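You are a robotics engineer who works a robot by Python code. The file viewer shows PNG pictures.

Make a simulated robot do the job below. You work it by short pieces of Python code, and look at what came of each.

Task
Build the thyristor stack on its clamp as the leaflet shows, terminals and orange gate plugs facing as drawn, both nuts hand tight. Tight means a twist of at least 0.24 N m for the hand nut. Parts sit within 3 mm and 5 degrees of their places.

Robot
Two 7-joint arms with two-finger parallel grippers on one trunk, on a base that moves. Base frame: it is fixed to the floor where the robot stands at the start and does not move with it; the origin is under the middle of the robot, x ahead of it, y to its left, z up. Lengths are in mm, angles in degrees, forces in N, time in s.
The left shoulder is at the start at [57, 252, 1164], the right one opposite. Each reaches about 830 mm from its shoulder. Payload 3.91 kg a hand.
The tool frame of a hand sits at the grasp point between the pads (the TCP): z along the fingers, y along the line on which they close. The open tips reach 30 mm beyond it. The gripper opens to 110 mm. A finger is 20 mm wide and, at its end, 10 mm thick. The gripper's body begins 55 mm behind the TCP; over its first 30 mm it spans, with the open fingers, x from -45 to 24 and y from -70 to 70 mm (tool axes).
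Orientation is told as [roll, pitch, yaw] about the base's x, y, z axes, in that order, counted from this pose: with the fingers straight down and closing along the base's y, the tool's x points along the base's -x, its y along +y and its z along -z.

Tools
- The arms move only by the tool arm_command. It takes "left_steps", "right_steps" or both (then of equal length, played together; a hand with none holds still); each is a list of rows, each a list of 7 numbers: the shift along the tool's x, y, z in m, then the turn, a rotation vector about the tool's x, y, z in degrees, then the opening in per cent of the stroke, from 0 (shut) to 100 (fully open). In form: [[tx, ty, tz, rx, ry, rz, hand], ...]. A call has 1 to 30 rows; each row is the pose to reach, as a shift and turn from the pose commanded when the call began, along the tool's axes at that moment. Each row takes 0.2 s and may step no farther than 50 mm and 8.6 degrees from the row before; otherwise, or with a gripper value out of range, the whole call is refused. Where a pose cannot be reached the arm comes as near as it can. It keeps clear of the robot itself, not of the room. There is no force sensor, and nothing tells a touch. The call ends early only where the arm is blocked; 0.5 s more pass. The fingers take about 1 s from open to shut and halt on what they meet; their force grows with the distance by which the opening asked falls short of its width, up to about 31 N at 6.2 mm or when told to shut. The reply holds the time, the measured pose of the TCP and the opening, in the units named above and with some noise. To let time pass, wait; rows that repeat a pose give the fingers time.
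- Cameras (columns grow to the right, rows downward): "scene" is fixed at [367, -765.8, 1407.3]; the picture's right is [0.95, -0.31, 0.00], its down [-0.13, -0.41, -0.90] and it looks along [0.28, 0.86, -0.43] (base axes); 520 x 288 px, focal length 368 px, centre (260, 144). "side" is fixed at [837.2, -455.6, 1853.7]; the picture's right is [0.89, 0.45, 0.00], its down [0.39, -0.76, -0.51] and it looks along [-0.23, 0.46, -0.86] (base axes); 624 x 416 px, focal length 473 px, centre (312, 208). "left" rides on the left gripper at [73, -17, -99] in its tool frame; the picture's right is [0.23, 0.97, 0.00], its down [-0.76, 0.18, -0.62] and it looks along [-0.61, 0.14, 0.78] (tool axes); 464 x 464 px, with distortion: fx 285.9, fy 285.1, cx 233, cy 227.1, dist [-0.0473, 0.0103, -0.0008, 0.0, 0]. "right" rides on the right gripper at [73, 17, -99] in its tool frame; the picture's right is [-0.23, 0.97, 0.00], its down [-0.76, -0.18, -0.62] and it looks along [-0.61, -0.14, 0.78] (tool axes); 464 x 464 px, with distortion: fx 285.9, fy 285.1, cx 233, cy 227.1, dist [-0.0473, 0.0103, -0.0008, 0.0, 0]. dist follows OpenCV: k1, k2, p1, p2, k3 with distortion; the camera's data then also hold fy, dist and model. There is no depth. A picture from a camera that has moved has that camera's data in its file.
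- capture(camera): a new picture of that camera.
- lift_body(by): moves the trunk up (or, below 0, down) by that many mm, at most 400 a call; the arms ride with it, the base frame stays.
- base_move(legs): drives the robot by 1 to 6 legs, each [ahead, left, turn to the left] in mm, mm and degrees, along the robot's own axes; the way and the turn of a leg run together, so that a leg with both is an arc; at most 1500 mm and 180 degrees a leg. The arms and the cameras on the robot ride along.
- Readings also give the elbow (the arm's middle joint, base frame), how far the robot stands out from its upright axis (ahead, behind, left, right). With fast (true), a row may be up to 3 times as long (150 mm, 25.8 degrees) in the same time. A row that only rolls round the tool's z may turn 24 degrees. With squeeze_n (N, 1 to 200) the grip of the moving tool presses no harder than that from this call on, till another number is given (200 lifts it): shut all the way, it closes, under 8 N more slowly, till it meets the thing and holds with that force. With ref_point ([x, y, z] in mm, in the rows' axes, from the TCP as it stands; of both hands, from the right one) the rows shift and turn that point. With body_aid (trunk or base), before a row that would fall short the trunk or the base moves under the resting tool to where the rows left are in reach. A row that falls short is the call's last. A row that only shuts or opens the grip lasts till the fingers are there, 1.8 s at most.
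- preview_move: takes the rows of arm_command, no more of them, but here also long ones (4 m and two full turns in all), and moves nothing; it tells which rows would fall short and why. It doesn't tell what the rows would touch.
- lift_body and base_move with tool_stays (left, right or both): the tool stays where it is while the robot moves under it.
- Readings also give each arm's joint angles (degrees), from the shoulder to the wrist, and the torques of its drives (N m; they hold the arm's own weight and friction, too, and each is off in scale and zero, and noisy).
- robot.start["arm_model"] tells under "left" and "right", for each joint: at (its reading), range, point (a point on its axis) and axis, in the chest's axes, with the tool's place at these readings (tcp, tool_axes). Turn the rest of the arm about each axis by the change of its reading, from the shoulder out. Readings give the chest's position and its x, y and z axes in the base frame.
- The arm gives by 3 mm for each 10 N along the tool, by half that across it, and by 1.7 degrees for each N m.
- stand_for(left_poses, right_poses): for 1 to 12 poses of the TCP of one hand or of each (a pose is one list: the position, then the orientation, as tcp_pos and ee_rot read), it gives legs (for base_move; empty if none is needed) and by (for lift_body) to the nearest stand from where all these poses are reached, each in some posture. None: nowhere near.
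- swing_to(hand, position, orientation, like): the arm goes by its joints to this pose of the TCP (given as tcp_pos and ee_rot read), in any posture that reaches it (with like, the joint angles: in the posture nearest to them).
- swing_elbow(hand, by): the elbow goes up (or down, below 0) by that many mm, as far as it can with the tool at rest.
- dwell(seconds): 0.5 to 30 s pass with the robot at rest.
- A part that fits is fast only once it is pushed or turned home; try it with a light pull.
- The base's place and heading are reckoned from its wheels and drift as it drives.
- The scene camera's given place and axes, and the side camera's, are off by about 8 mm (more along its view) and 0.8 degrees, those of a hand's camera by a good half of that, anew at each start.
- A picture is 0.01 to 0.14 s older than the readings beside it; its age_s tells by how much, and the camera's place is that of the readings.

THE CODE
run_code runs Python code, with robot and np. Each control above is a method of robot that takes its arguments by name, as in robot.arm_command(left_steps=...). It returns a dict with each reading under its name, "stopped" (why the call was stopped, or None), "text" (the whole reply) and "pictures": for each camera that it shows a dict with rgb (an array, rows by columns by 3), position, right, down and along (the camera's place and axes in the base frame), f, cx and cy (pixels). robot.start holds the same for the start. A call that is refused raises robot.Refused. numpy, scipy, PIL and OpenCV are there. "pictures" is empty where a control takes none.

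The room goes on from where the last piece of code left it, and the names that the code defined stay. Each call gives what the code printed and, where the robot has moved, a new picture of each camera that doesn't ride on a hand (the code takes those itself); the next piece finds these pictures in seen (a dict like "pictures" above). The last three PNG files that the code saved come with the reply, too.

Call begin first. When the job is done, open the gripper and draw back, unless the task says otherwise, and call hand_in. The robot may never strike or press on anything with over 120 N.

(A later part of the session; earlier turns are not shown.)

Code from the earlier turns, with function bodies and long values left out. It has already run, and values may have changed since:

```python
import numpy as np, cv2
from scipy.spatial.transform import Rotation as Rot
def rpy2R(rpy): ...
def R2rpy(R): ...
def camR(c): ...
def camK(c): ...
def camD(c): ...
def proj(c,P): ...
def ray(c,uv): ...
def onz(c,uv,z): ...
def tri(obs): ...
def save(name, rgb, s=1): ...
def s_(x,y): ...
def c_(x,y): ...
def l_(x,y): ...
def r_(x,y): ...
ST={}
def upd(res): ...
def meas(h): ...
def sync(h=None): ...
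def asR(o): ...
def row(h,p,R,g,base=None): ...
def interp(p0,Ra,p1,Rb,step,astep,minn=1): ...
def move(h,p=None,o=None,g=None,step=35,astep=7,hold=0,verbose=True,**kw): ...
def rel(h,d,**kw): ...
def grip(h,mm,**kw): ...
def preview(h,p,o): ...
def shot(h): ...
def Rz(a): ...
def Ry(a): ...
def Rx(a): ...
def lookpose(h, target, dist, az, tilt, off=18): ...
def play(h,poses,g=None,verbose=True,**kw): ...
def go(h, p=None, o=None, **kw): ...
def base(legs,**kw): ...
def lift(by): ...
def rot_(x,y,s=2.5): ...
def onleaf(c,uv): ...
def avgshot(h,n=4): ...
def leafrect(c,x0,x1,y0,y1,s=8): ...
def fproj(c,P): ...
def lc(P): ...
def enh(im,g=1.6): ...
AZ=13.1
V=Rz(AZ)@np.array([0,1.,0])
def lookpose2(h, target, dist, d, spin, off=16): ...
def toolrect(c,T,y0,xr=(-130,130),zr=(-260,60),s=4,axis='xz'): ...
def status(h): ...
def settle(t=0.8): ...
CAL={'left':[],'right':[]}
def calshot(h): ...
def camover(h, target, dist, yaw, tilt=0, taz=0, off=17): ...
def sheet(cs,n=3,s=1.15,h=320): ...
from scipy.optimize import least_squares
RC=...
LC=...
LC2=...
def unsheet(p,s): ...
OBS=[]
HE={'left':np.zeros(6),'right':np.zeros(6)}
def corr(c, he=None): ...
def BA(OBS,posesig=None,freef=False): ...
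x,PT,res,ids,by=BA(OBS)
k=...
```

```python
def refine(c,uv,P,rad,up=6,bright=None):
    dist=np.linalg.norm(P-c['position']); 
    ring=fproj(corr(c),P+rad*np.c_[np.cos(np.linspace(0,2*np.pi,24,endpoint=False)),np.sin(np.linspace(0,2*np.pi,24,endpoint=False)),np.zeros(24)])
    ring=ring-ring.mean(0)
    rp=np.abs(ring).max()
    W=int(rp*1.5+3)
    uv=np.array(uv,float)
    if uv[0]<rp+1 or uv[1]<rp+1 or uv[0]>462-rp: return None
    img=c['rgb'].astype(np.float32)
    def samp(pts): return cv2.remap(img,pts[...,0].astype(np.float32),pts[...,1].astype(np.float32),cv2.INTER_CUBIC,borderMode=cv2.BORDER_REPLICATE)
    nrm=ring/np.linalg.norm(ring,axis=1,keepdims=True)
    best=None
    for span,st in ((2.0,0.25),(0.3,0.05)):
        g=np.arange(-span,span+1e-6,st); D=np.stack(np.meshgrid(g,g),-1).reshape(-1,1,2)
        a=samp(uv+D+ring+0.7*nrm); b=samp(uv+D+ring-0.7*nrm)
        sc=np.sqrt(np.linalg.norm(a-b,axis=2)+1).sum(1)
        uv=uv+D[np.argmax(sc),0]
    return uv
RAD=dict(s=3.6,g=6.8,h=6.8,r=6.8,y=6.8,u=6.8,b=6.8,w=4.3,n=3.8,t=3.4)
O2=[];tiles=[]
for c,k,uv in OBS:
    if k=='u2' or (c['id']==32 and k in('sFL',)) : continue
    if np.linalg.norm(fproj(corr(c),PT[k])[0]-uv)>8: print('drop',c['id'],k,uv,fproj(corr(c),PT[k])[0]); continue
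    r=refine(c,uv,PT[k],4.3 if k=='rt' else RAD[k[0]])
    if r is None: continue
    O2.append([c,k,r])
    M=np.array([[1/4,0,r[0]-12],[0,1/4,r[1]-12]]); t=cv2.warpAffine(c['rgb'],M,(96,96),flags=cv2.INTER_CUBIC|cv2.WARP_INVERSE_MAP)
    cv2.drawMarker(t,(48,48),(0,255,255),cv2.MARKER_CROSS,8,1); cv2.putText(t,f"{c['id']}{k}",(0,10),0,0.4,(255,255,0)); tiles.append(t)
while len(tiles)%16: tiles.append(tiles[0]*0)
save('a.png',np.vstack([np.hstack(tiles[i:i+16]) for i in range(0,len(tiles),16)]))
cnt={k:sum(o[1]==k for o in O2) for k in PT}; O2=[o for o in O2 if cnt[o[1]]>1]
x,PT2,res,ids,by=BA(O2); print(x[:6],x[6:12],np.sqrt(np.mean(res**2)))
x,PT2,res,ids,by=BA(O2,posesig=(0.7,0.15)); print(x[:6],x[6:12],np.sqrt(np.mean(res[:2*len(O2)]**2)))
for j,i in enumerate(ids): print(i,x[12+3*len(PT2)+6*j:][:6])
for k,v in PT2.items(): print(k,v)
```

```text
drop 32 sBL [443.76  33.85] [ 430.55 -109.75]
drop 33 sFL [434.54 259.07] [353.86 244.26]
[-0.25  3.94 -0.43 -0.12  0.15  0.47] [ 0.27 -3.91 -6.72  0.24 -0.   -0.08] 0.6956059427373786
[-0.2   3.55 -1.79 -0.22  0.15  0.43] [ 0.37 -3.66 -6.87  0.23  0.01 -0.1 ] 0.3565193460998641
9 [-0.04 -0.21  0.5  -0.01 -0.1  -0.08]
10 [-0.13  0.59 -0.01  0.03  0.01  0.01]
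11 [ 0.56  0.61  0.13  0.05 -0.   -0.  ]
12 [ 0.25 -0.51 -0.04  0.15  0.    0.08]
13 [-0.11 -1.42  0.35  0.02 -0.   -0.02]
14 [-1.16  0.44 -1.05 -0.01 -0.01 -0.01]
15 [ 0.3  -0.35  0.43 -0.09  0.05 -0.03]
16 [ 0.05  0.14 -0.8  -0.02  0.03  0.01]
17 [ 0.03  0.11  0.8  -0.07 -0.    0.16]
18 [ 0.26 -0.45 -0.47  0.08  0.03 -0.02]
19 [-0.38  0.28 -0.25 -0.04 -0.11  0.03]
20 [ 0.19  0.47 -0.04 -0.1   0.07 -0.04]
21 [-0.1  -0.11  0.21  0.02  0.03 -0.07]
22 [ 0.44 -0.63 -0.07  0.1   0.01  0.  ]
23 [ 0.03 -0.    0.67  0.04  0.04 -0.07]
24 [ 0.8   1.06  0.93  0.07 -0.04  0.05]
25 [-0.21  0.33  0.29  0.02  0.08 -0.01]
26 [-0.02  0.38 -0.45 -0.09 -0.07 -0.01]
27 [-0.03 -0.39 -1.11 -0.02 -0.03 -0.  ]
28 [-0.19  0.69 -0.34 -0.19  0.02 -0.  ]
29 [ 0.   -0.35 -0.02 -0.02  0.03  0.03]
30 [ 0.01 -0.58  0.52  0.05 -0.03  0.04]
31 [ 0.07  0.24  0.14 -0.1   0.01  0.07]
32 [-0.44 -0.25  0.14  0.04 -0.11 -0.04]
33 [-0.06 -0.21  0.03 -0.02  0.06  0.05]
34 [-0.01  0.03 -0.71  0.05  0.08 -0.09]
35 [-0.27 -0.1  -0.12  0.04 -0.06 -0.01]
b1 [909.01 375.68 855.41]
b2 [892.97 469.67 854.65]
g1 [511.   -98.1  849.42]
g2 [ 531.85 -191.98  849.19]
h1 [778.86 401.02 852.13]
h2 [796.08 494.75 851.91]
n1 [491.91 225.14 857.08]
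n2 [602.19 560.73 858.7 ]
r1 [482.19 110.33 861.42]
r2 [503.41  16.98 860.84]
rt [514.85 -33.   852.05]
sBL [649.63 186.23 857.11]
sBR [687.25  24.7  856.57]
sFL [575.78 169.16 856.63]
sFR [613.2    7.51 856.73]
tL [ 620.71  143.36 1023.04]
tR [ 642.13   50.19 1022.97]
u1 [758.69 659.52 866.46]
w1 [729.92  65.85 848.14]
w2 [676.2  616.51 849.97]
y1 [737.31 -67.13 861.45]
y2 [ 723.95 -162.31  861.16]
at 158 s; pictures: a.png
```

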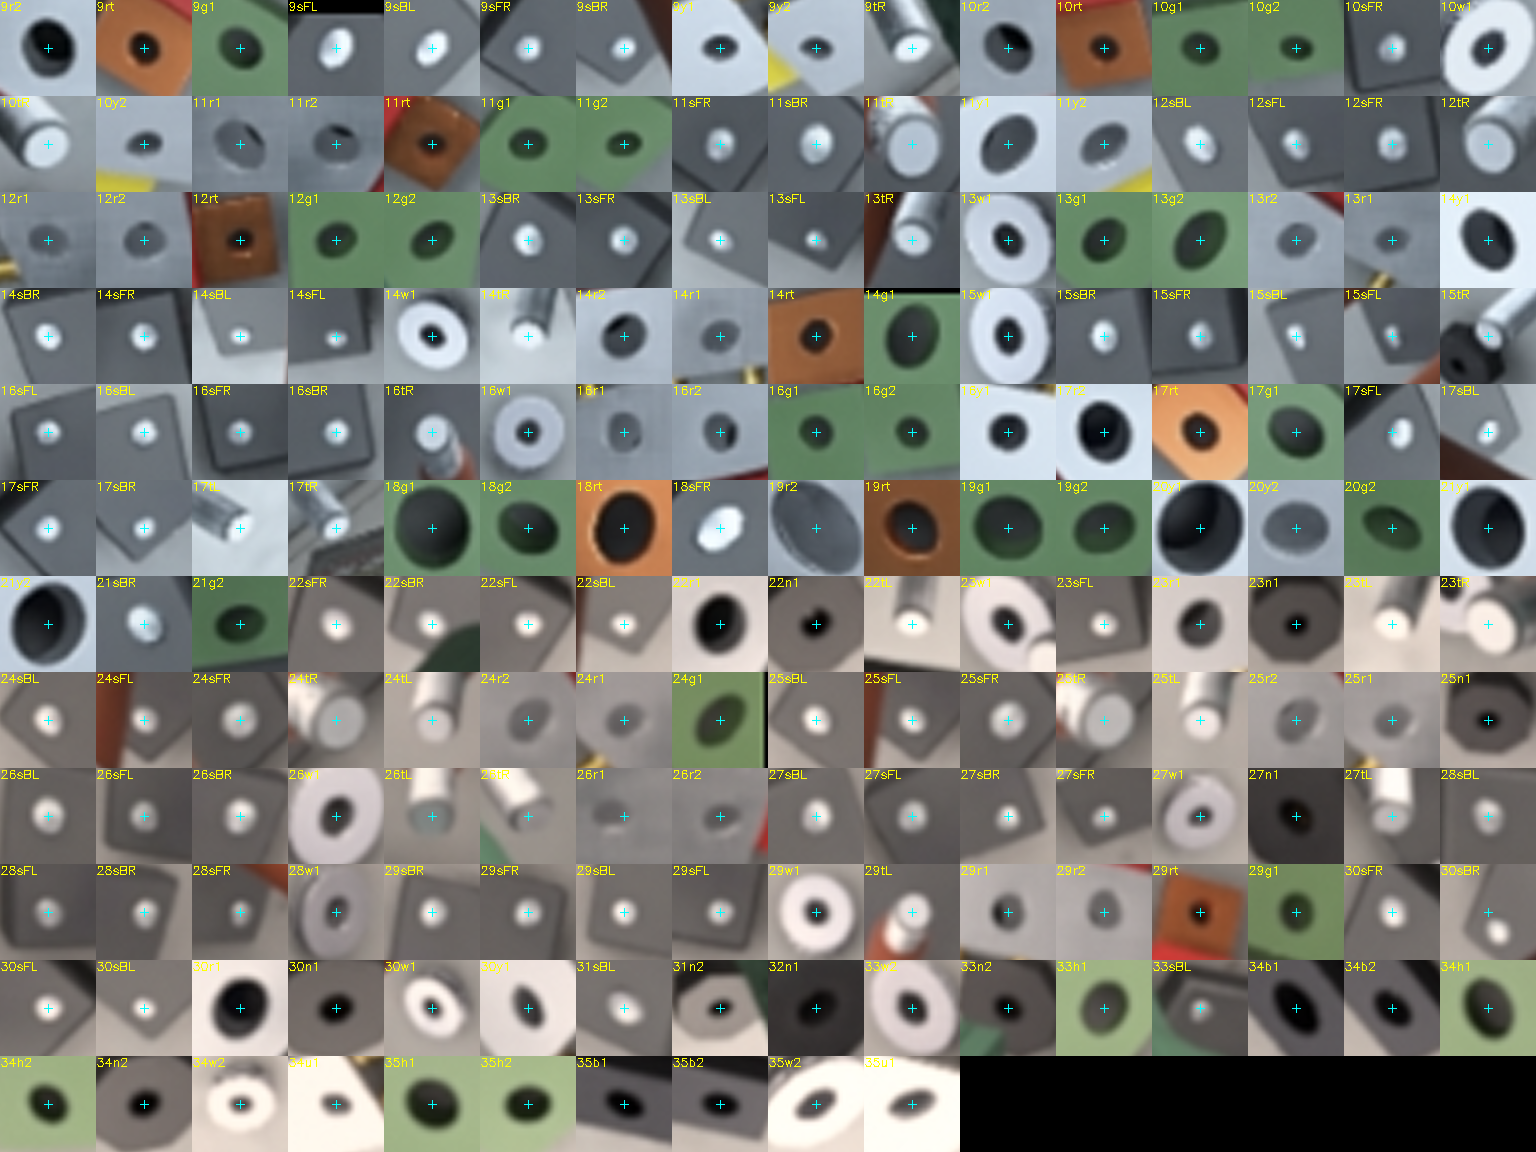

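```python
r2=res[:2*len(O2)].reshape(-1,2); order=[o for i in ids for o in by[i]]
O3=[o for o,r in zip(order,r2) if np.linalg.norm(r)<0.8]; print(len(O2),len(O3))
cnt={k:sum(o[1]==k for o in O3) for k in PT}; O3=[o for o in O3 if cnt[o[1]]>1]
x,PT2,res,ids,by=BA(O3,posesig=(0.7,0.15)); print(x[:6],x[6:12],np.sqrt(np.mean(res[:2*len(O3)]**2)))
HE['left']=x[:6].copy(); HE['right']=x[6:12].copy()
for k,v in PT2.items(): print(k,v,end='; ')
def draw(c,polys,s=3,box=None,gam=1.0,col=(255,255,0),raw=False):
    x0,y0,x1,y1=box or (0,0,c['rgb'].shape[1],320 if c['rgb'].shape[1]==464 else c['rgb'].shape[0])
    M=np.array([[1/s,0,x0],[0,1/s,y0]]); im=cv2.warpAffine(c['rgb'],M,(int((x1-x0)*s),int((y1-y0)*s)),flags=cv2.INTER_CUBIC|cv2.WARP_INVERSE_MAP)
    if gam!=1: im=(255*(im/255.)**(1/gam)).astype(np.uint8)
    cc=c if raw else corr(c)
    for P in polys:
        P=np.atleast_2d(P); uv=(fproj(cc,P)-[x0,y0])*s
        if len(P)==1: cv2.drawMarker(im,tuple(np.round(uv[0]).astype(int)),col,cv2.MARKER_CROSS,10,1)
        else: cv2.polylines(im,[np.round(uv*16).astype(np.int32)],False,col,1,cv2.LINE_AA,4)
    return im
def fingerpolys(c):
    p,R=c['tcp']; w=c['w']/2; out=[]
    for sg in(1,-1):
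        out.append(p+np.array([[10,sg*w,-30],[10,sg*w,30],[-10,sg*w,30],[-10,sg*w,-30]])@R.T)
        out.append(p+np.array([[10,sg*w,30],[10,sg*(w+10),30],[10,sg*(w+10),10]])@R.T)
    return out
c=CAL['right'][9]; save('a.png',draw(c,fingerpolys(c),3.4,(0,120,464,320),1.4))
c=CAL['left'][9]; save('b.png',draw(c,fingerpolys(c),3.4,(0,120,464,320),1.4))
```

```text
186 183
[-0.21  3.53 -1.82 -0.23  0.15  0.43] [ 0.41 -3.67 -6.87  0.23 -0.   -0.1 ] 0.1200117099759978
b1 [908.92 375.67 855.54]; b2 [892.89 469.63 854.78]; g1 [511.01 -98.07 849.41]; g2 [ 531.85 -191.94  849.21]; h1 [778.85 401.   852.2 ]; h2 [796.06 494.72 851.99]; n1 [491.98 225.13 857.25]; n2 [602.2  560.68 858.76]; r1 [482.14 110.49 861.15]; r2 [503.43  16.99 860.86]; rt [514.86 -32.98 852.04]; sBL [649.64 186.21 857.2 ]; sBR [687.28  24.78 856.55]; sFL [575.86 169.13 856.92]; sFR [613.21   7.51 856.72]; tL [ 620.71  143.35 1023.03]; tR [ 642.16   50.2  1022.97]; u1 [758.67 659.47 866.54]; w1 [729.94  65.85 848.18]; w2 [676.19 616.45 850.04]; y1 [737.3  -67.16 861.54]; y2 [ 723.93 -162.31  861.18];
at 158 s; pictures: a.png, b.png
```

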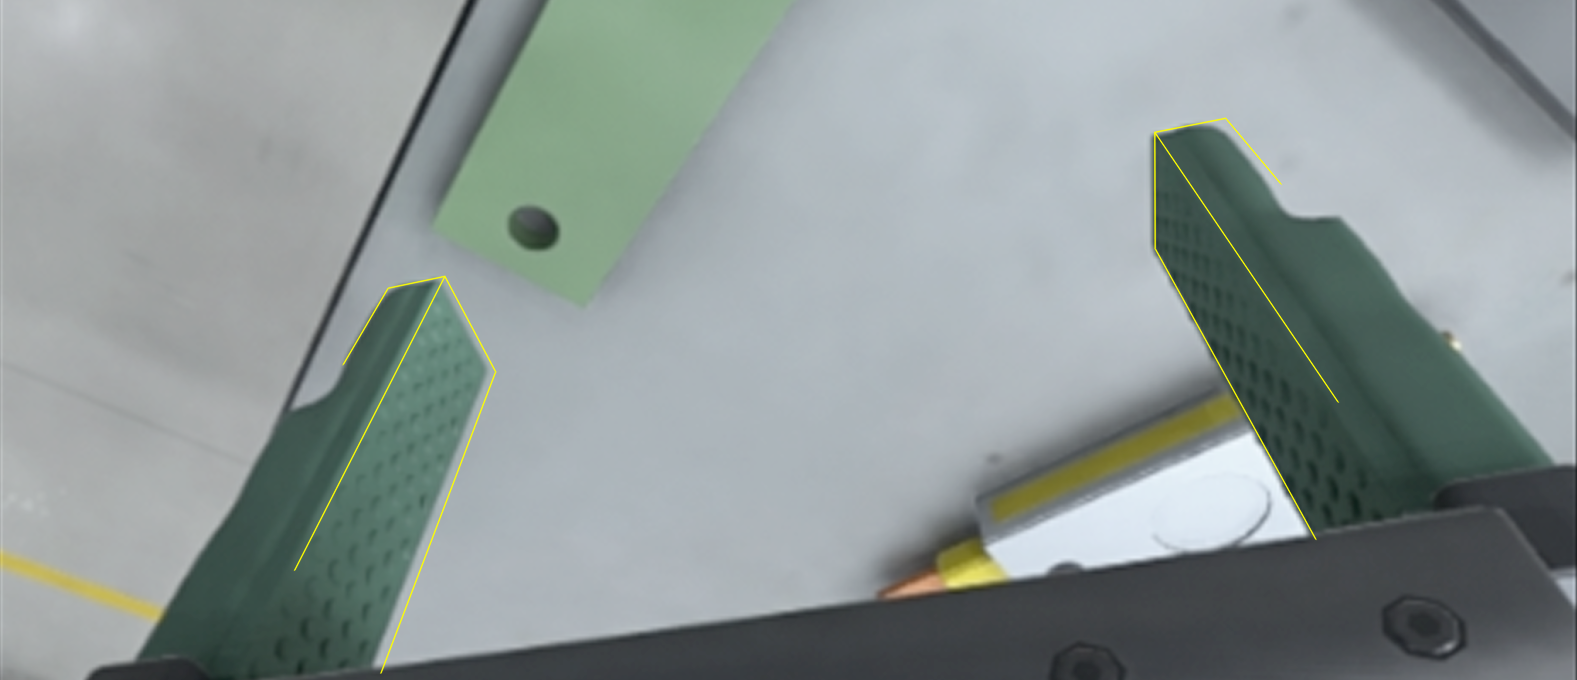

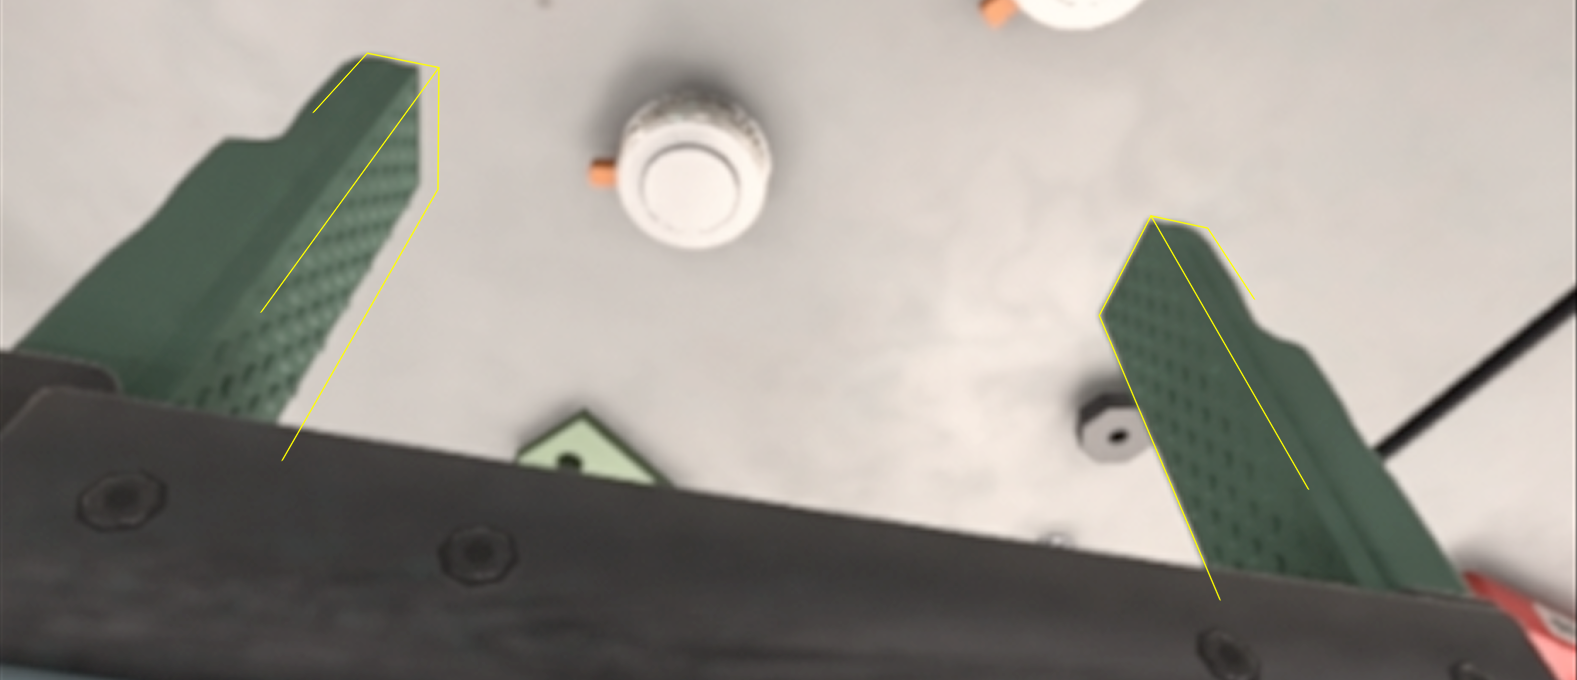

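```python
FING={'left':[],'right':[]}
go('left',[600,330,1090],[0,0,AZ])
for h in('left','right'):
    for w in (0,44):
        grip(h,w,verbose=False); settle(); FING[h].append(avgshot(h,3)); print(h,ST[h+'_grip_width'])
grip('right',110,verbose=False)
go('right',[640,-150,1150],[0,0,-30])
tg=meas('left')[0]+[0,0,85]
p,R=lookpose2('right',tg,330,V,100); print(p,R2rpy(R))
go('right',p,R)
PR=[]
for yaw in (AZ,AZ+90,AZ+180,AZ+270):
    go('left',[600,330,1090],[0,0,yaw],astep=8); settle(); c=avgshot('right'); PR.append((c,meas('left')))
ims=[toolrect(corr(PR[0][0]),PR[0][1],0,(-110,110),(-200,50),3.5),toolrect(corr(PR[2][0]),PR[2][1],0,(-110,110),(-200,50),3.5)]
save('a.png',np.hstack(ims))
ims=[toolrect(corr(PR[1][0]),PR[1][1],45,(-110,110),(-200,50),3.5,'yz'),toolrect(corr(PR[3][0]),PR[3][1],-45,(-110,110),(-200,50),3.5,'yz')]
save('b.png',np.hstack(ims))
save('c.png',np.vstack([np.hstack([draw(c,fingerpolys(c),3.4,(120,120,350,310),1.4) for c in FING[h]]) for h in FING]))
```

```text
left t=159.3 pos [ 598.1  326.2 1089.9] rot [-0.2, -0.4, 13.0] w=110.0 err [-1.9 -3.8 -0.1] [-0.1 -0.4 -0.1] q=[126, 45, -90, 102, -79, 97, -122] elb=[361, 517, 1234]
left 0.0
left 44.1
right 0.0
right 43.6
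right t=170.4 pos [ 642.  -148.5 1149.7] rot [-0.2, -0.1, -29.8] w=109.7 err [ 2.   1.5 -0.3] [-0.2  0.   0.2] q=[129, 53, -81, 113, -71, 106, -72] elb=[554, -426, 1245]
[ 690.5   127.69 1167.74] [92.75 -3.58 28.7 ]
right t=174.1 pos [ 690.7  128.3 1170.7] rot [93.2, -3.7, 28.7] w=109.7 err [0.2 0.6 3. ] [0.5 0.1 0. ] q=[87, 21, -49, 78, -40, 64, -160] elb=[598, -263, 1058]
left t=174.7 pos [ 600.3  329.7 1090.1] rot [-0.2, -0.3, 13.0] w=44.1 err [ 0.3 -0.3  0.1] [-0.1 -0.3 -0.1] q=[127, 45, -91, 102, -78, 96, -123] elb=[361, 520, 1239]
left t=178.4 pos [ 601.   330.5 1089.2] rot [0.0, 0.1, 103.4] w=44.1 err [ 1.   0.5 -0.8] [-0.1 -0.   0.3] q=[130, 45, -96, 101, -77, 94, -34] elb=[358, 517, 1254]
left t=182.0 pos [ 600.3  330.2 1090.5] rot [-0.1, 0.2, -166.9] w=44.1 err [0.3 0.2 0.5] [ 0.1 -0.2  0. ] q=[137, 44, -103, 102, -73, 90, 55] elb=[352, 512, 1270]
left t=185.7 pos [ 600.7  331.9 1090.8] rot [-0.2, 0.0, -76.7] w=44.1 err [0.7 1.9 0.8] [-0.   0.2  0.2] q=[143, 43, -111, 101, -69, 86, 143] elb=[349, 509, 1293]
at 186 s; pictures: scene, side, a.png, b.png, c.png
```

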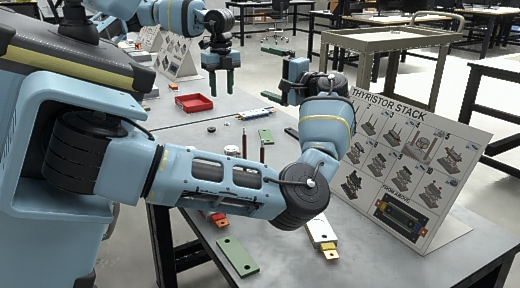

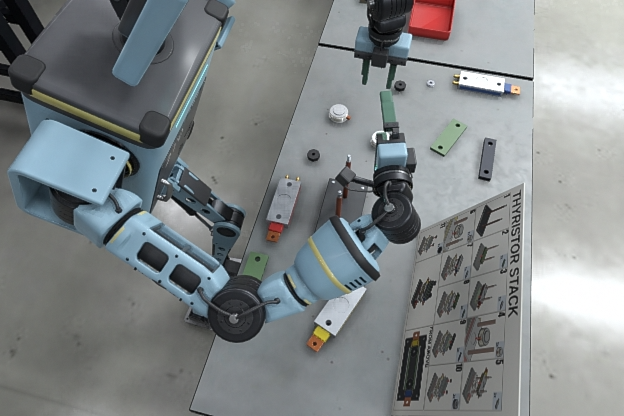

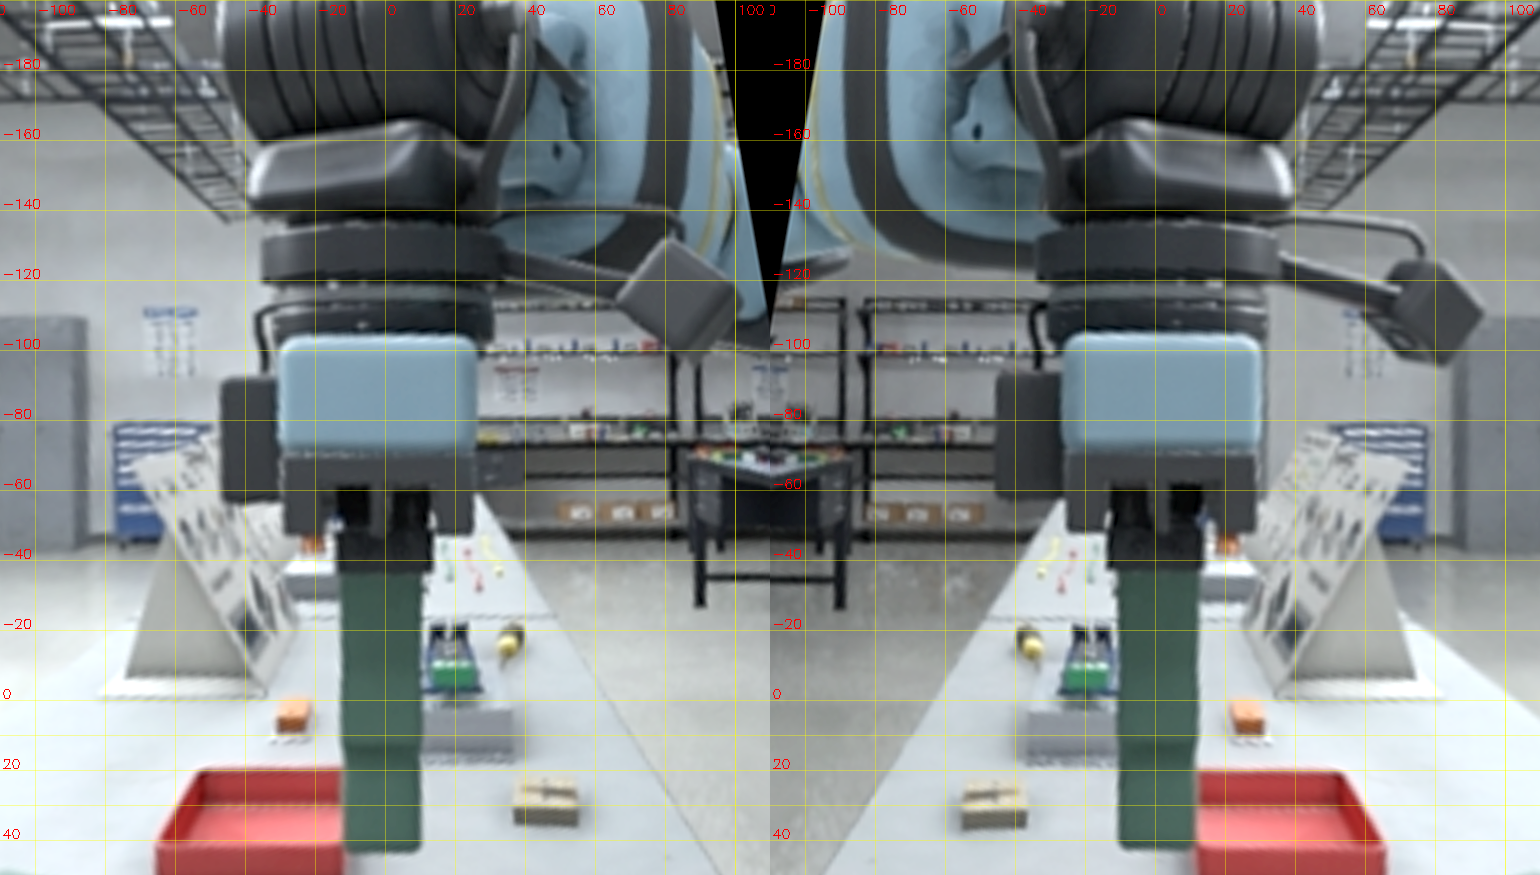

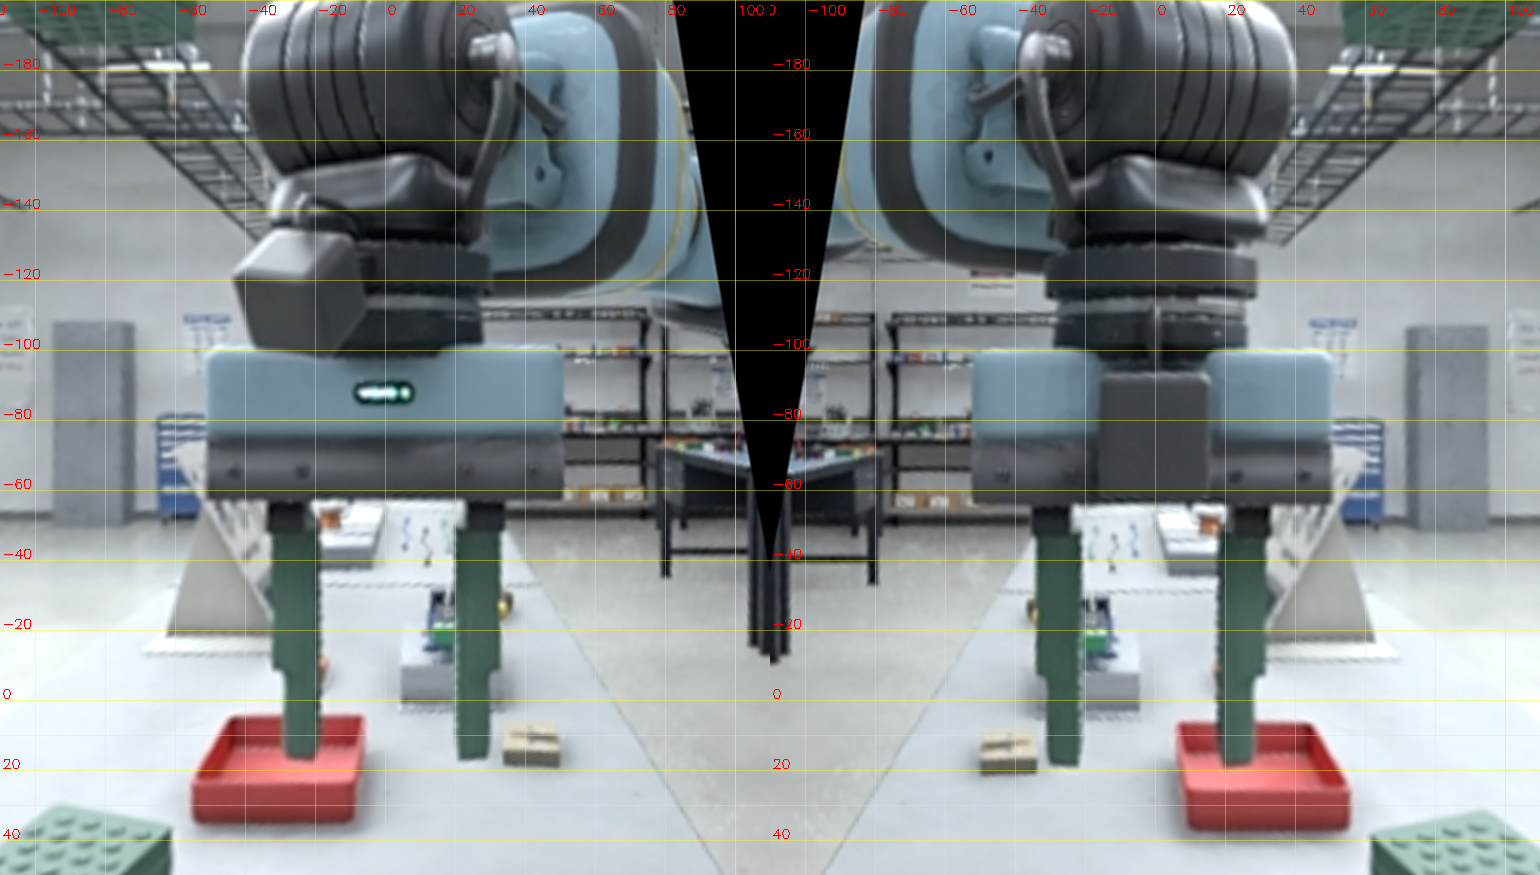

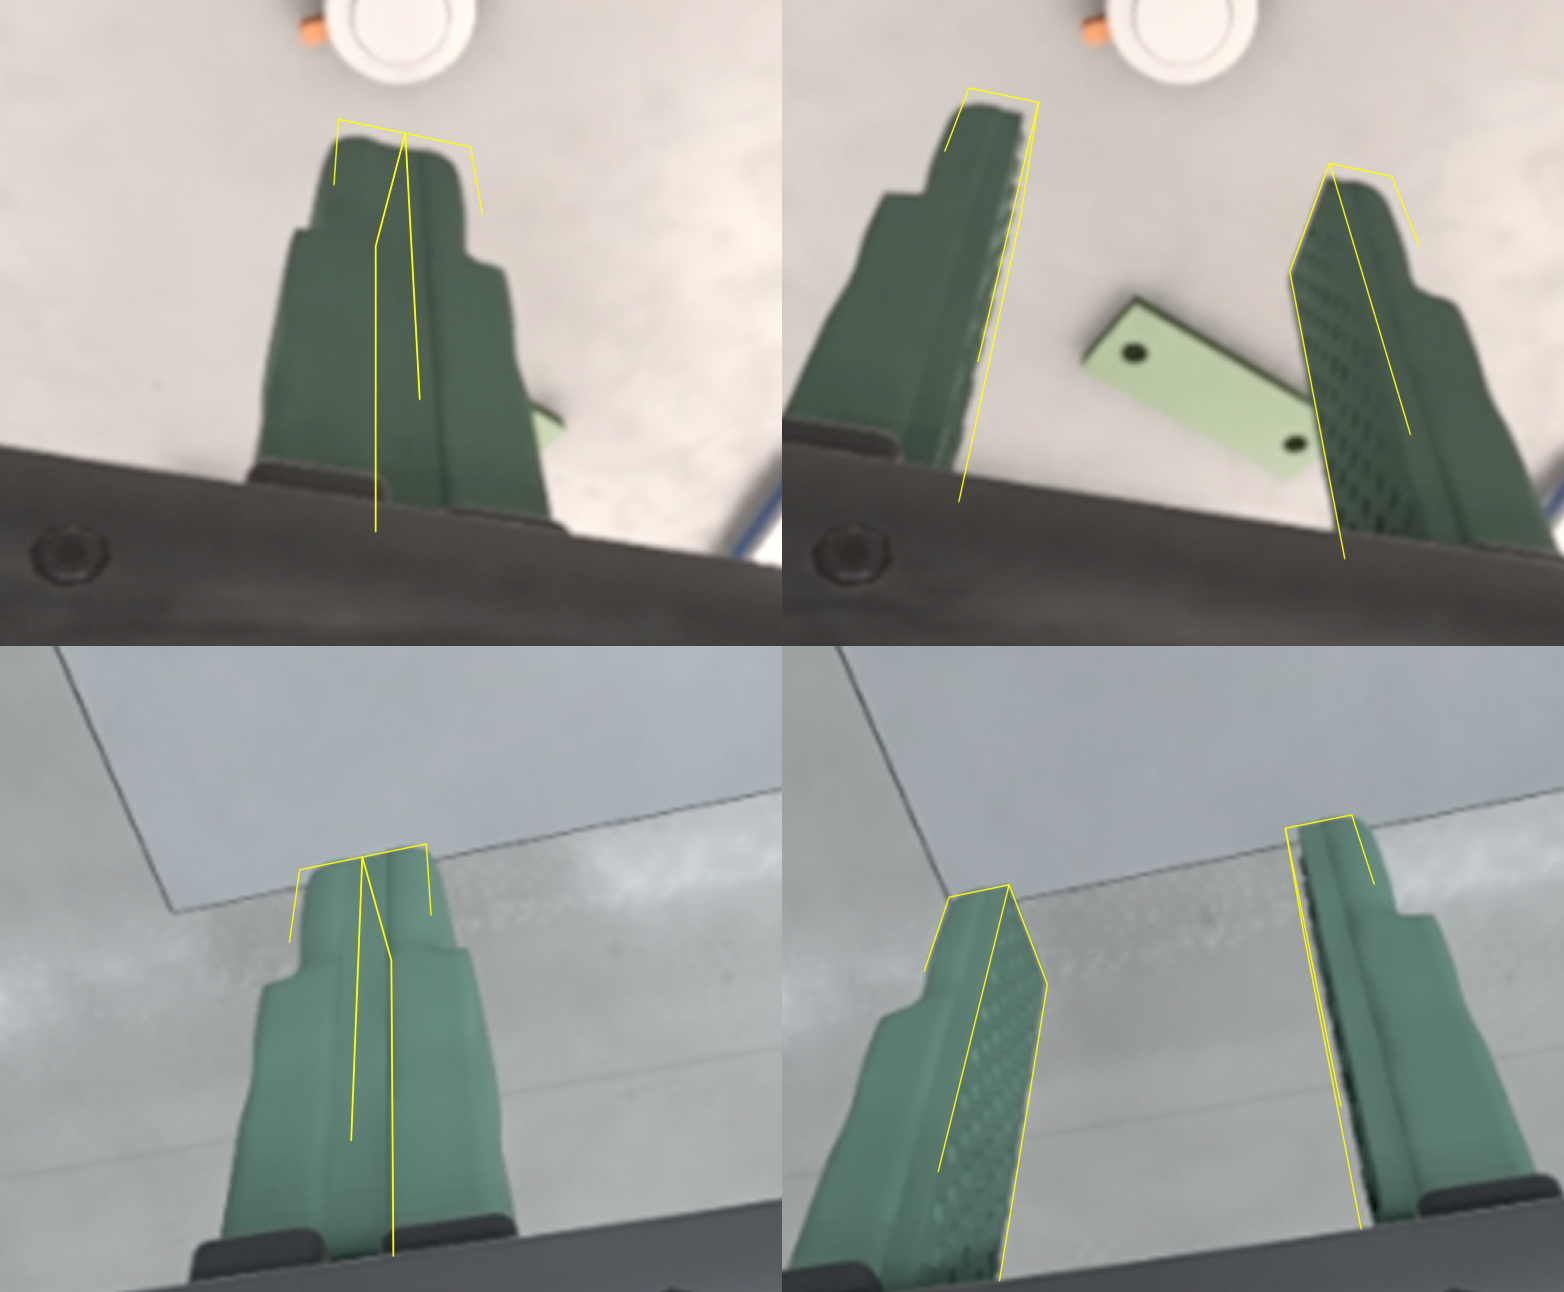

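```python
go('right',[640,-200,1130],[0,0,-50])
go('left',[560,400,1090],[0,0,AZ+180],astep=8); go('left',[560,400,1090],[0,0,AZ+90],g=100,astep=8)
def f34(p,o): return np.array(p)/3.4+np.array(o)
FO=[]
c=CAL['right'][9]
for sx,sy,p in [(1,-1,(436,281)),(-1,-1,(487,369)),(1,1,(1157,133)),(-1,1,(1157,249))]: FO.append((c,sx,sy,f34(p,(0,120))))
c=CAL['left'][9]
for sx,sy,p in [(1,-1,(418,68)),(-1,-1,(419,186)),(1,1,(1152,219)),(-1,1,(1102,315))]: FO.append((c,sx,sy,f34(p,(0,120))))
c=FING['left'][1]
for sx,sy,p in [(1,-1,(240,113)),(1,1,(546,178)),(-1,1,(509,272))]: FO.append((c,sx,sy,f34(p,(120,120))))
c=FING['right'][1]
for sx,sy,p in [(1,-1,(224,242)),(-1,-1,(263,339)),(1,1,(518,180))]: FO.append((c,sx,sy,f34(p,(120,120))))
def BA2(OBS,posesig,fw):
    names=sorted({o[1] for o in OBS}); P0=[PT2[n] for n in names]
    cams={o[0]['id']:o[0] for o in OBS}; ids=sorted(cams); by={i:[o for o in OBS if o[0]['id']==i] for i in ids}
    x0=np.r_[HE['left'],HE['right'],np.ravel(P0),np.zeros(6*len(ids)),0,0]; n3=3*len(names)
    def f(x):
        P=dict(zip(names,x[12:12+n3].reshape(-1,3))); r=[]
        for j,i in enumerate(ids):
            c=cams[i]; he=(x[:6] if c['cam']=='left' else x[6:12])+x[12+n3+6*j:12+n3+6*j+6]
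            r.append((fproj(corr(c,he),np.array([P[o[1]] for o in by[i]]))-np.array([o[2] for o in by[i]])).ravel()/0.15)
        r.append((x[12+n3:-2].reshape(-1,6)/np.array([posesig[0]]*3+[posesig[1]]*3)).ravel())
        for c,sx,sy,uv in FO:
            p,R=c['tcp']; he=x[:6] if c['cam']=='left' else x[6:12]
            r.append((fproj(corr(c,he),p+R@np.array([sx*(10+x[-2]),sy*(c['w']/2+x[-1]),30]))[0]-uv)/fw)
        return np.concatenate(r)
    s=least_squares(f,x0,loss='soft_l1',f_scale=2); return s.x,dict(zip(names,s.x[12:12+n3].reshape(-1,3))),f(s.x)
x,PT3,res=BA2(O3,(0.6,0.1),0.7); print(x[:6],x[6:12],x[-2:]); print((res[-2*len(FO):]*0.7).reshape(-1,2).T)
for k,v in PT3.items(): print(k,v,end='; ')
```

```text
right t=190.3 pos [ 639. -201. 1128.] rot [0.1, 0.0, -50.4] w=109.7 err [-1. -1. -2.] [ 0.1 -0.1 -0.4] q=[128, 63, -82, 118, -73, 106, -58] elb=[520, -470, 1225]
left t=193.2 pos [ 559.5  399.6 1087.3] rot [0.1, -0.1, -167.4] w=44.1 err [-0.5 -0.4 -2.7] [-0.1  0.1 -0.5] q=[136, 56, -104, 106, -76, 93, 48] elb=[294, 552, 1257]
left t=196.1 pos [ 560.3  399.6 1093. ] rot [0.2, 0.2, 103.5] w=109.8 err [ 0.3 -0.4  3. ] [-0.2  0.1  0.4] q=[130, 57, -97, 106, -78, 96, -41] elb=[296, 554, 1247]
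[ 0.48  3.1  -1.65 -0.26  0.17  0.41] [ 0.39 -3.74 -6.71  0.24  0.01 -0.12] [-0.47  1.15]
[[ 0.76  0.14  1.71  1.61  1.94  1.71 -0.11  0.02  0.7   0.78  0.46 -1.07 -1.67 -2.07]
 [-0.31  0.54  0.19 -1.25  0.74  0.2   0.74  0.34 -2.28 -2.59  0.06  0.17 -0.52  1.  ]]
b1 [909.59 375.45 854.7 ]; b2 [893.45 469.7  853.93]; g1 [511.02 -98.14 849.21]; g2 [ 531.9  -192.    849.02]; h1 [778.69 400.76 851.93]; h2 [796.15 494.71 851.31]; n1 [491.86 225.   856.95]; n2 [601.88 560.41 858.47]; r1 [482.08 110.34 860.96]; r2 [503.42  16.88 860.74]; rt [514.85 -33.06 851.89]; sBL [649.51 186.1  857.  ]; sBR [687.2   24.72 856.39]; sFL [575.75 169.   856.77]; sFR [613.14   7.44 856.55]; tL [ 620.59  143.22 1022.67]; tR [ 642.09   50.07 1022.74]; u1 [758.64 659.84 865.81]; w1 [729.83  65.79 848.06]; w2 [675.9  616.22 849.74]; y1 [737.25 -67.16 861.35]; y2 [ 723.92 -162.29  860.98];
at 196 s; pictures: scene, side
```

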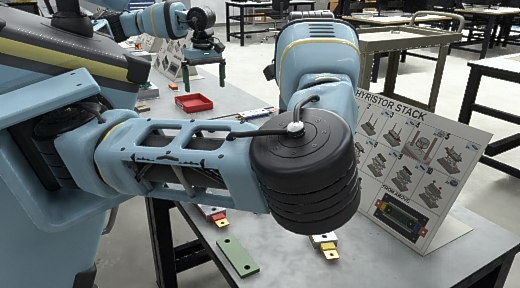

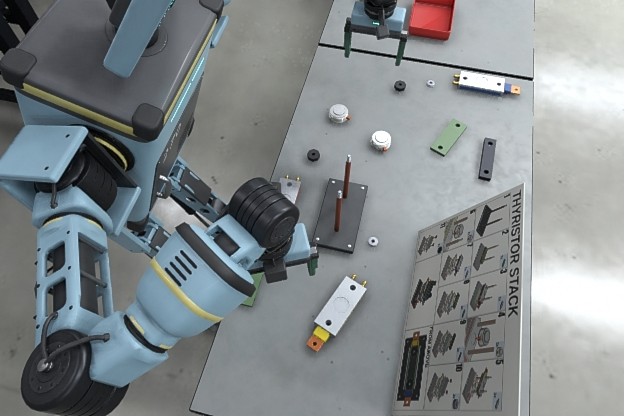

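```python
HE['left']=x[:6].copy(); HE['right']=x[6:12].copy(); PT=PT3
def seg(a,b,d=4,m=2):
    a=np.array(a,float); b=np.array(b,float); L=np.linalg.norm(b-a); t=(b-a)/L
    s=np.linspace(m,L-m,max(2,int(L/d))); return np.c_[a+s[:,None]*t,np.tile(t,(len(s),1))]
def circ(cx,cy,z,r,n=20,a0=0,a1=360):
    a=np.radians(np.linspace(a0,a1,n,endpoint=False)); return np.c_[cx+r*np.cos(a),cy+r*np.sin(a),np.full(n,z),-np.sin(a),np.cos(a),0*a]
def rect(L,W,z=0,d=4):
    q=[(L/2,W/2,z),(-L/2,W/2,z),(-L/2,-W/2,z),(L/2,-W/2,z)]; return np.vstack([seg(q[i],q[(i+1)%4],d) for i in range(4)])
def handmask(c,pad=3):
    m=np.zeros(c['rgb'].shape[:2],np.uint8); p,R=c['tcp']; w=c['w']/2; cc=corr(c)
    def hull(Q):
        uv=fproj(cc,p+np.array(Q,float)@R.T); cv2.fillConvexPoly(m,cv2.convexHull(np.round(uv).astype(np.int32)),1)
    for sg in(1,-1):
        hull([[a,sg*(w+b),z] for a in(-10,10) for b in(0,10.5) for z in(30,0)])
        hull([[a,sg*(w+b),z] for a in(-10,10) for b in(0,16) for z in(5,-45)])
    hull([[a,b,z] for a in(24,0) for b in np.linspace(-55,55,7) for z in(-55,-75)])
    m[330:]=1
    m=cv2.dilate(m,np.ones((2*pad+1,2*pad+1),np.uint8)); m[:3]=1; m[:,:3]=1; m[:,-3:]=1
    return m
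def edges(c,Pw,Tw,rng,mask):
    cc=corr(c); uv=fproj(cc,Pw); t=fproj(cc,Pw+0.2*Tw)-uv; t/=np.linalg.norm(t,axis=1,keepdims=True)+1e-9; n=np.c_[-t[:,1],t[:,0]]
    ii=np.round(uv).astype(int); H,W=mask.shape; ok=(ii[:,0]>=0)&(ii[:,0]<W)&(ii[:,1]>=0)&(ii[:,1]<H); ok[ok]&=mask[ii[ok,1],ii[ok,0]]==0
    s=np.arange(-rng-0.75,rng+0.76,0.25); img=c['rgb'].astype(np.float32); prof=0
    for o in(-0.7,0,0.7):
        q=uv[:,None]+s[None,:,None]*n[:,None]+o*t[:,None]
        prof=prof+cv2.remap(img,q[...,0].astype(np.float32),q[...,1].astype(np.float32),cv2.INTER_CUBIC)/3
    g=np.linalg.norm(prof[:,4:]-prof[:,:-4],axis=2); s2=s[2:-2]
    k=np.argmax(g*(1-0.35*(s2/rng)**2),axis=1); k=np.clip(k,1,len(s2)-2); r=np.arange(len(k))
    a,b,d=g[r,k-1],g[r,k],g[r,k+1]; off=np.clip(0.5*(a-d)/np.minimum(a-2*b+d,-1e-6),-1,1)
    ok&=(b>5)&(b>=a*0.98)&(b>=d*0.98)
    return uv+(s2[k]+0.25*off)[:,None]*n,n,ok,b
def efit(cs,model,x0,prior=None,rngs=(5,3,2,1.5,1.5),masks=None,verbose=True):
    # model(x,c) -> (N,6) world points and tangents
    x=np.array(x0,float); masks=masks or [handmask(c) for c in cs]; ccs=[corr(c) for c in cs]
    for rng in rngs:
        E=[edges(c,model(x,c)[:,:3],model(x,c)[:,3:],rng,m) for c,m in zip(cs,masks)]
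        def f(x):
            r=[((fproj(cc,model(x,c)[ok,:3])-q[ok])*n[ok]).sum(1)*np.minimum(1,np.sqrt(b[ok]/25)) if ok.any() else np.zeros(0) for c,cc,(q,n,ok,b) in zip(cs,ccs,E)]
            if prior is not None: r.append((x-x0)/np.array(prior,float)*0.5)
            return np.concatenate(r)
        s=least_squares(f,x,loss='cauchy',f_scale=max(0.3,rng/5),diff_step=None,x_scale=1.0); x=s.x
    if verbose: print('fit',x,'n',[int(e[2].sum()) for e in E],'med',round(float(np.median(np.abs(s.fun))),2))
    return x
def place(M,p,R): return np.c_[M[:,:3]@R.T+p,M[:,3:]@R.T]
def dots(c,M,s=3,box=None,gam=1.2):
    cc=corr(c); uv=fproj(cc,M[:,:3])
    if box is None:
        box=(max(0,int(uv[:,0].min())-25),max(0,int(uv[:,1].min())-25),min(464,int(uv[:,0].max())+25),min(330,int(uv[:,1].max())+25))
    im=draw(c,[],s,box,gam)
    for q in (uv-box[:2])*s: cv2.circle(im,tuple(np.round(q*16).astype(int)),16,(255,0,255),-1,cv2.LINE_AA,4)
    return im
def montage(ims,W=1600):
    rows=[];cur=[];w=0
    for im in ims:
        if cur and w+im.shape[1]>W: rows.append(cur);cur=[];w=0
        cur.append(im); w+=im.shape[1]
    rows.append(cur); W=max(sum(i.shape[1] for i in r) for r in rows); out=[]
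    for r in rows:
        h=max(i.shape[0] for i in r); a=np.hstack([np.pad(i,((0,h-i.shape[0]),(0,0),(0,0))) for i in r]); out.append(np.pad(a,((0,0),(0,W-a.shape[1]),(0,0))))
    return np.vstack(out)
def plate(L,W,rh,rp=None): 
    R_=rect(126,50); R_[:,0]*=L/126; R_[:,1]*=W/50
    return np.vstack([R_,circ(48,0,0,rh,24),circ(-48,0,0,rh,24)]+([circ(0,0,0,rp,30)] if rp else []))
ims=[]
for c,a,b,W,rp in [(CAL['right'][9],'g1','g2',44,None),(CAL['right'][10],'g1','g2',44,None),(CAL['right'][11],'y1','y2',54,17),(CAL['right'][12],'y1','y2',54,17)]:
    m=(PT[a]+PT[b])/2; d=PT[b]-PT[a]; yaw=np.degrees(np.arctan2(d[1],d[0]))
    md=lambda x,c:place(plate(x[4],x[5],x[6],x[7] if rp else None),x[:3],Rz(x[3]))
    xx=efit([c],md,np.r_[m,yaw,126,W,6.8,17],[3,3,3,3,3,3,2,3]); print(m,yaw); ims.append(dots(c,md(xx,c),3))
save('a.png',montage(ims))
```

```text
fit [ 521.87 -145.95  849.32  -77.46  125.95   43.83    6.56   17.  ] n [134] med 0.07
[ 521.46 -145.07  849.11] -77.4596896708901
fit [ 522.36 -145.31  849.19  -77.37  125.72   43.75    6.56   17.  ] n [132] med 0.07
[ 521.46 -145.07  849.11] -77.4596896708901
fit [ 730.17 -114.22  860.73  -98.11  125.95   53.64    6.63   18.06] n [158] med 0.08
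[ 730.59 -114.72  861.17] -97.97341807822123
fit [ 730.49 -114.87  861.77  -98.06  125.79   53.57    6.57   18.08] n [164] med 0.07
[ 730.59 -114.72  861.17] -97.97341807822123
at 196 s; pictures: a.png
```

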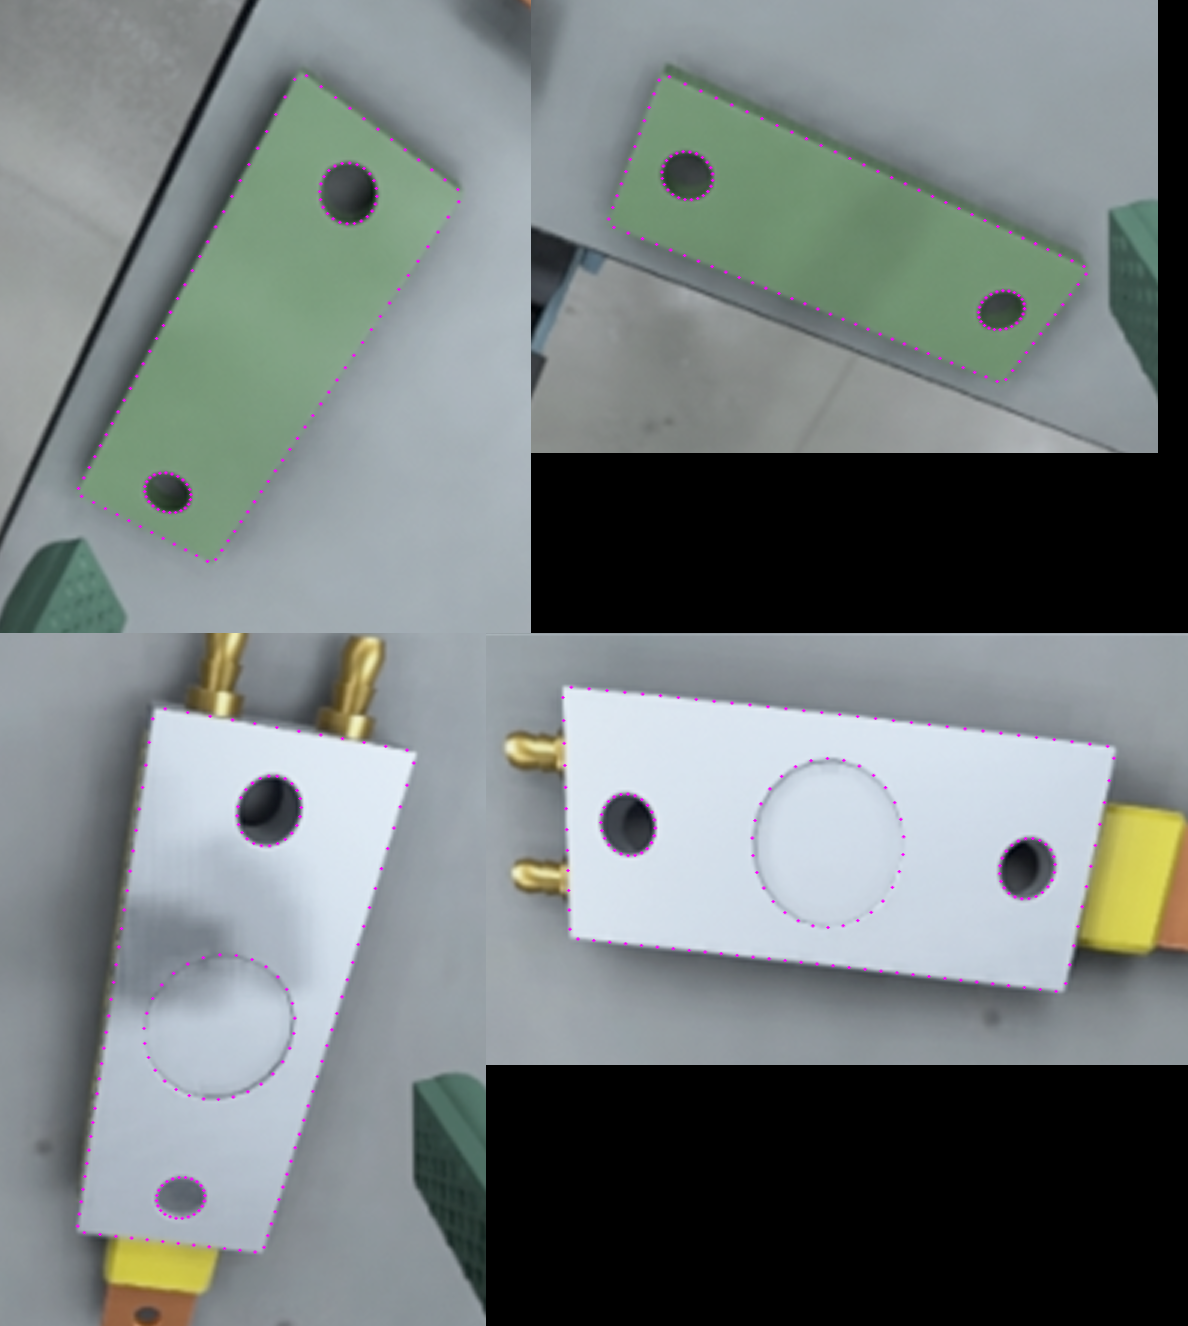

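```python
ZT=841.1
CL=np.array([631.4,96.75,855.1]); CAZ=13.05
def fine(h,p,o,n=4,tol=0.3,atol=0.15,verbose=True,**kw):
    p=np.array(p,float); R=asR(o)
    for i in range(n):
        go(h,p,R,verbose=False,**kw); settle(0.5); q,Q=meas(h)
        e=np.linalg.norm(q-p); a=np.degrees(Rot.from_matrix(Q@R.T).magnitude())
        if verbose>1: print(i,q-p,a)
        if e<tol and a<atol: break
    if verbose: print(status(h))
GREEN=plate(126,44,6.55); COOL=plate(126,53.8,6.55,18)
def lean(yaw,th): return rpy2R([0,th,yaw])
G1=np.array([521.9,-145.4,849.1]); G1yaw=-77.4
Rg=lean(G1yaw,55); ax=Rz(G1yaw)@[1,0,0]
tip=G1+8*ax; tip[2]=ZT+0.8+8.2
Pg=tip-30*Rg[:,2]; print(Pg,Rg)
preview('right',Pg+[0,0,120],Rg); preview('right',Pg,Rg)
```

```text
[ 529.01 -177.19  867.31] [[-0.13  0.98 -0.18]
 [ 0.56  0.22  0.8 ]
 [ 0.82  0.   -0.57]]
every row is in reach
every row is in reach
at 196 s; pictures: scene, side
```

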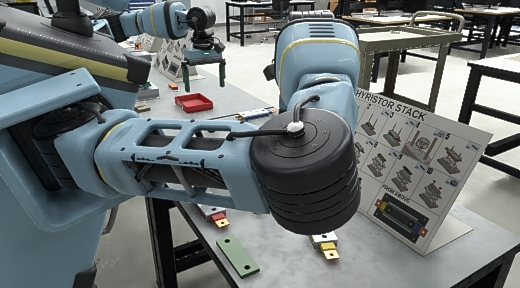

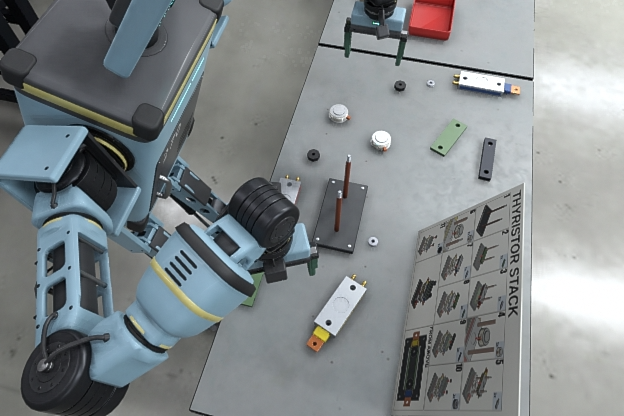

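```python
go('right',Pg+[0,0,180],Rg,g=70/1.1)
go('right',Pg+[0,0,110],Rg)
fine('right',Pg+[0,0,50],Rg,verbose=2)
c=avgshot('right')
flat=lambda M:(lambda x,c:place(M,x[:3],Rz(x[3])))
xx=efit([c],flat(GREEN),np.r_[G1,G1yaw],[5,5,5,5])
save('a.png',dots(c,flat(GREEN)(xx,c),3,(0,0,464,330)))
```

```text
right t=198.3 pos [ 528.3 -176.1 1049. ] rot [0.1, 55.2, -76.9] w=69.9 err [-0.7  1.1  1.7] [ 0.2 -0.   0.4] q=[101, 95, -86, 136, -45, 53, -67] elb=[365, -560, 1187]
right t=199.3 pos [ 529.5 -177.7  978.5] rot [-0.3, 54.9, -77.7] w=69.9 err [ 0.5 -0.5  1.2] [-0.1  0.1 -0.1] q=[93, 92, -92, 133, -48, 45, -76] elb=[378, -560, 1178]
0 [-1.41 -1.31 -1.71] 0.26082808431510357
1 [ 0.99  0.69 -1.41] 0.49505292378551075
2 [-0.51  0.69 -0.11] 0.22360677504512194
3 [ 0.59 -0.21  2.19] 0.3060124073019997
right t=203.8 pos [ 529.6 -177.4  919.5] rot [-0.4, 54.8, -77.7] w=69.9 err [ 0.6 -0.2  2.2] [-0.2  0.2  0. ] q=[86, 88, -96, 128, -49, 39, -85] elb=[397, -549, 1163]
fit [ 520.91 -145.46  849.68  -77.38] n [105] med 0.14
at 204 s; pictures: scene, side, a.png
```

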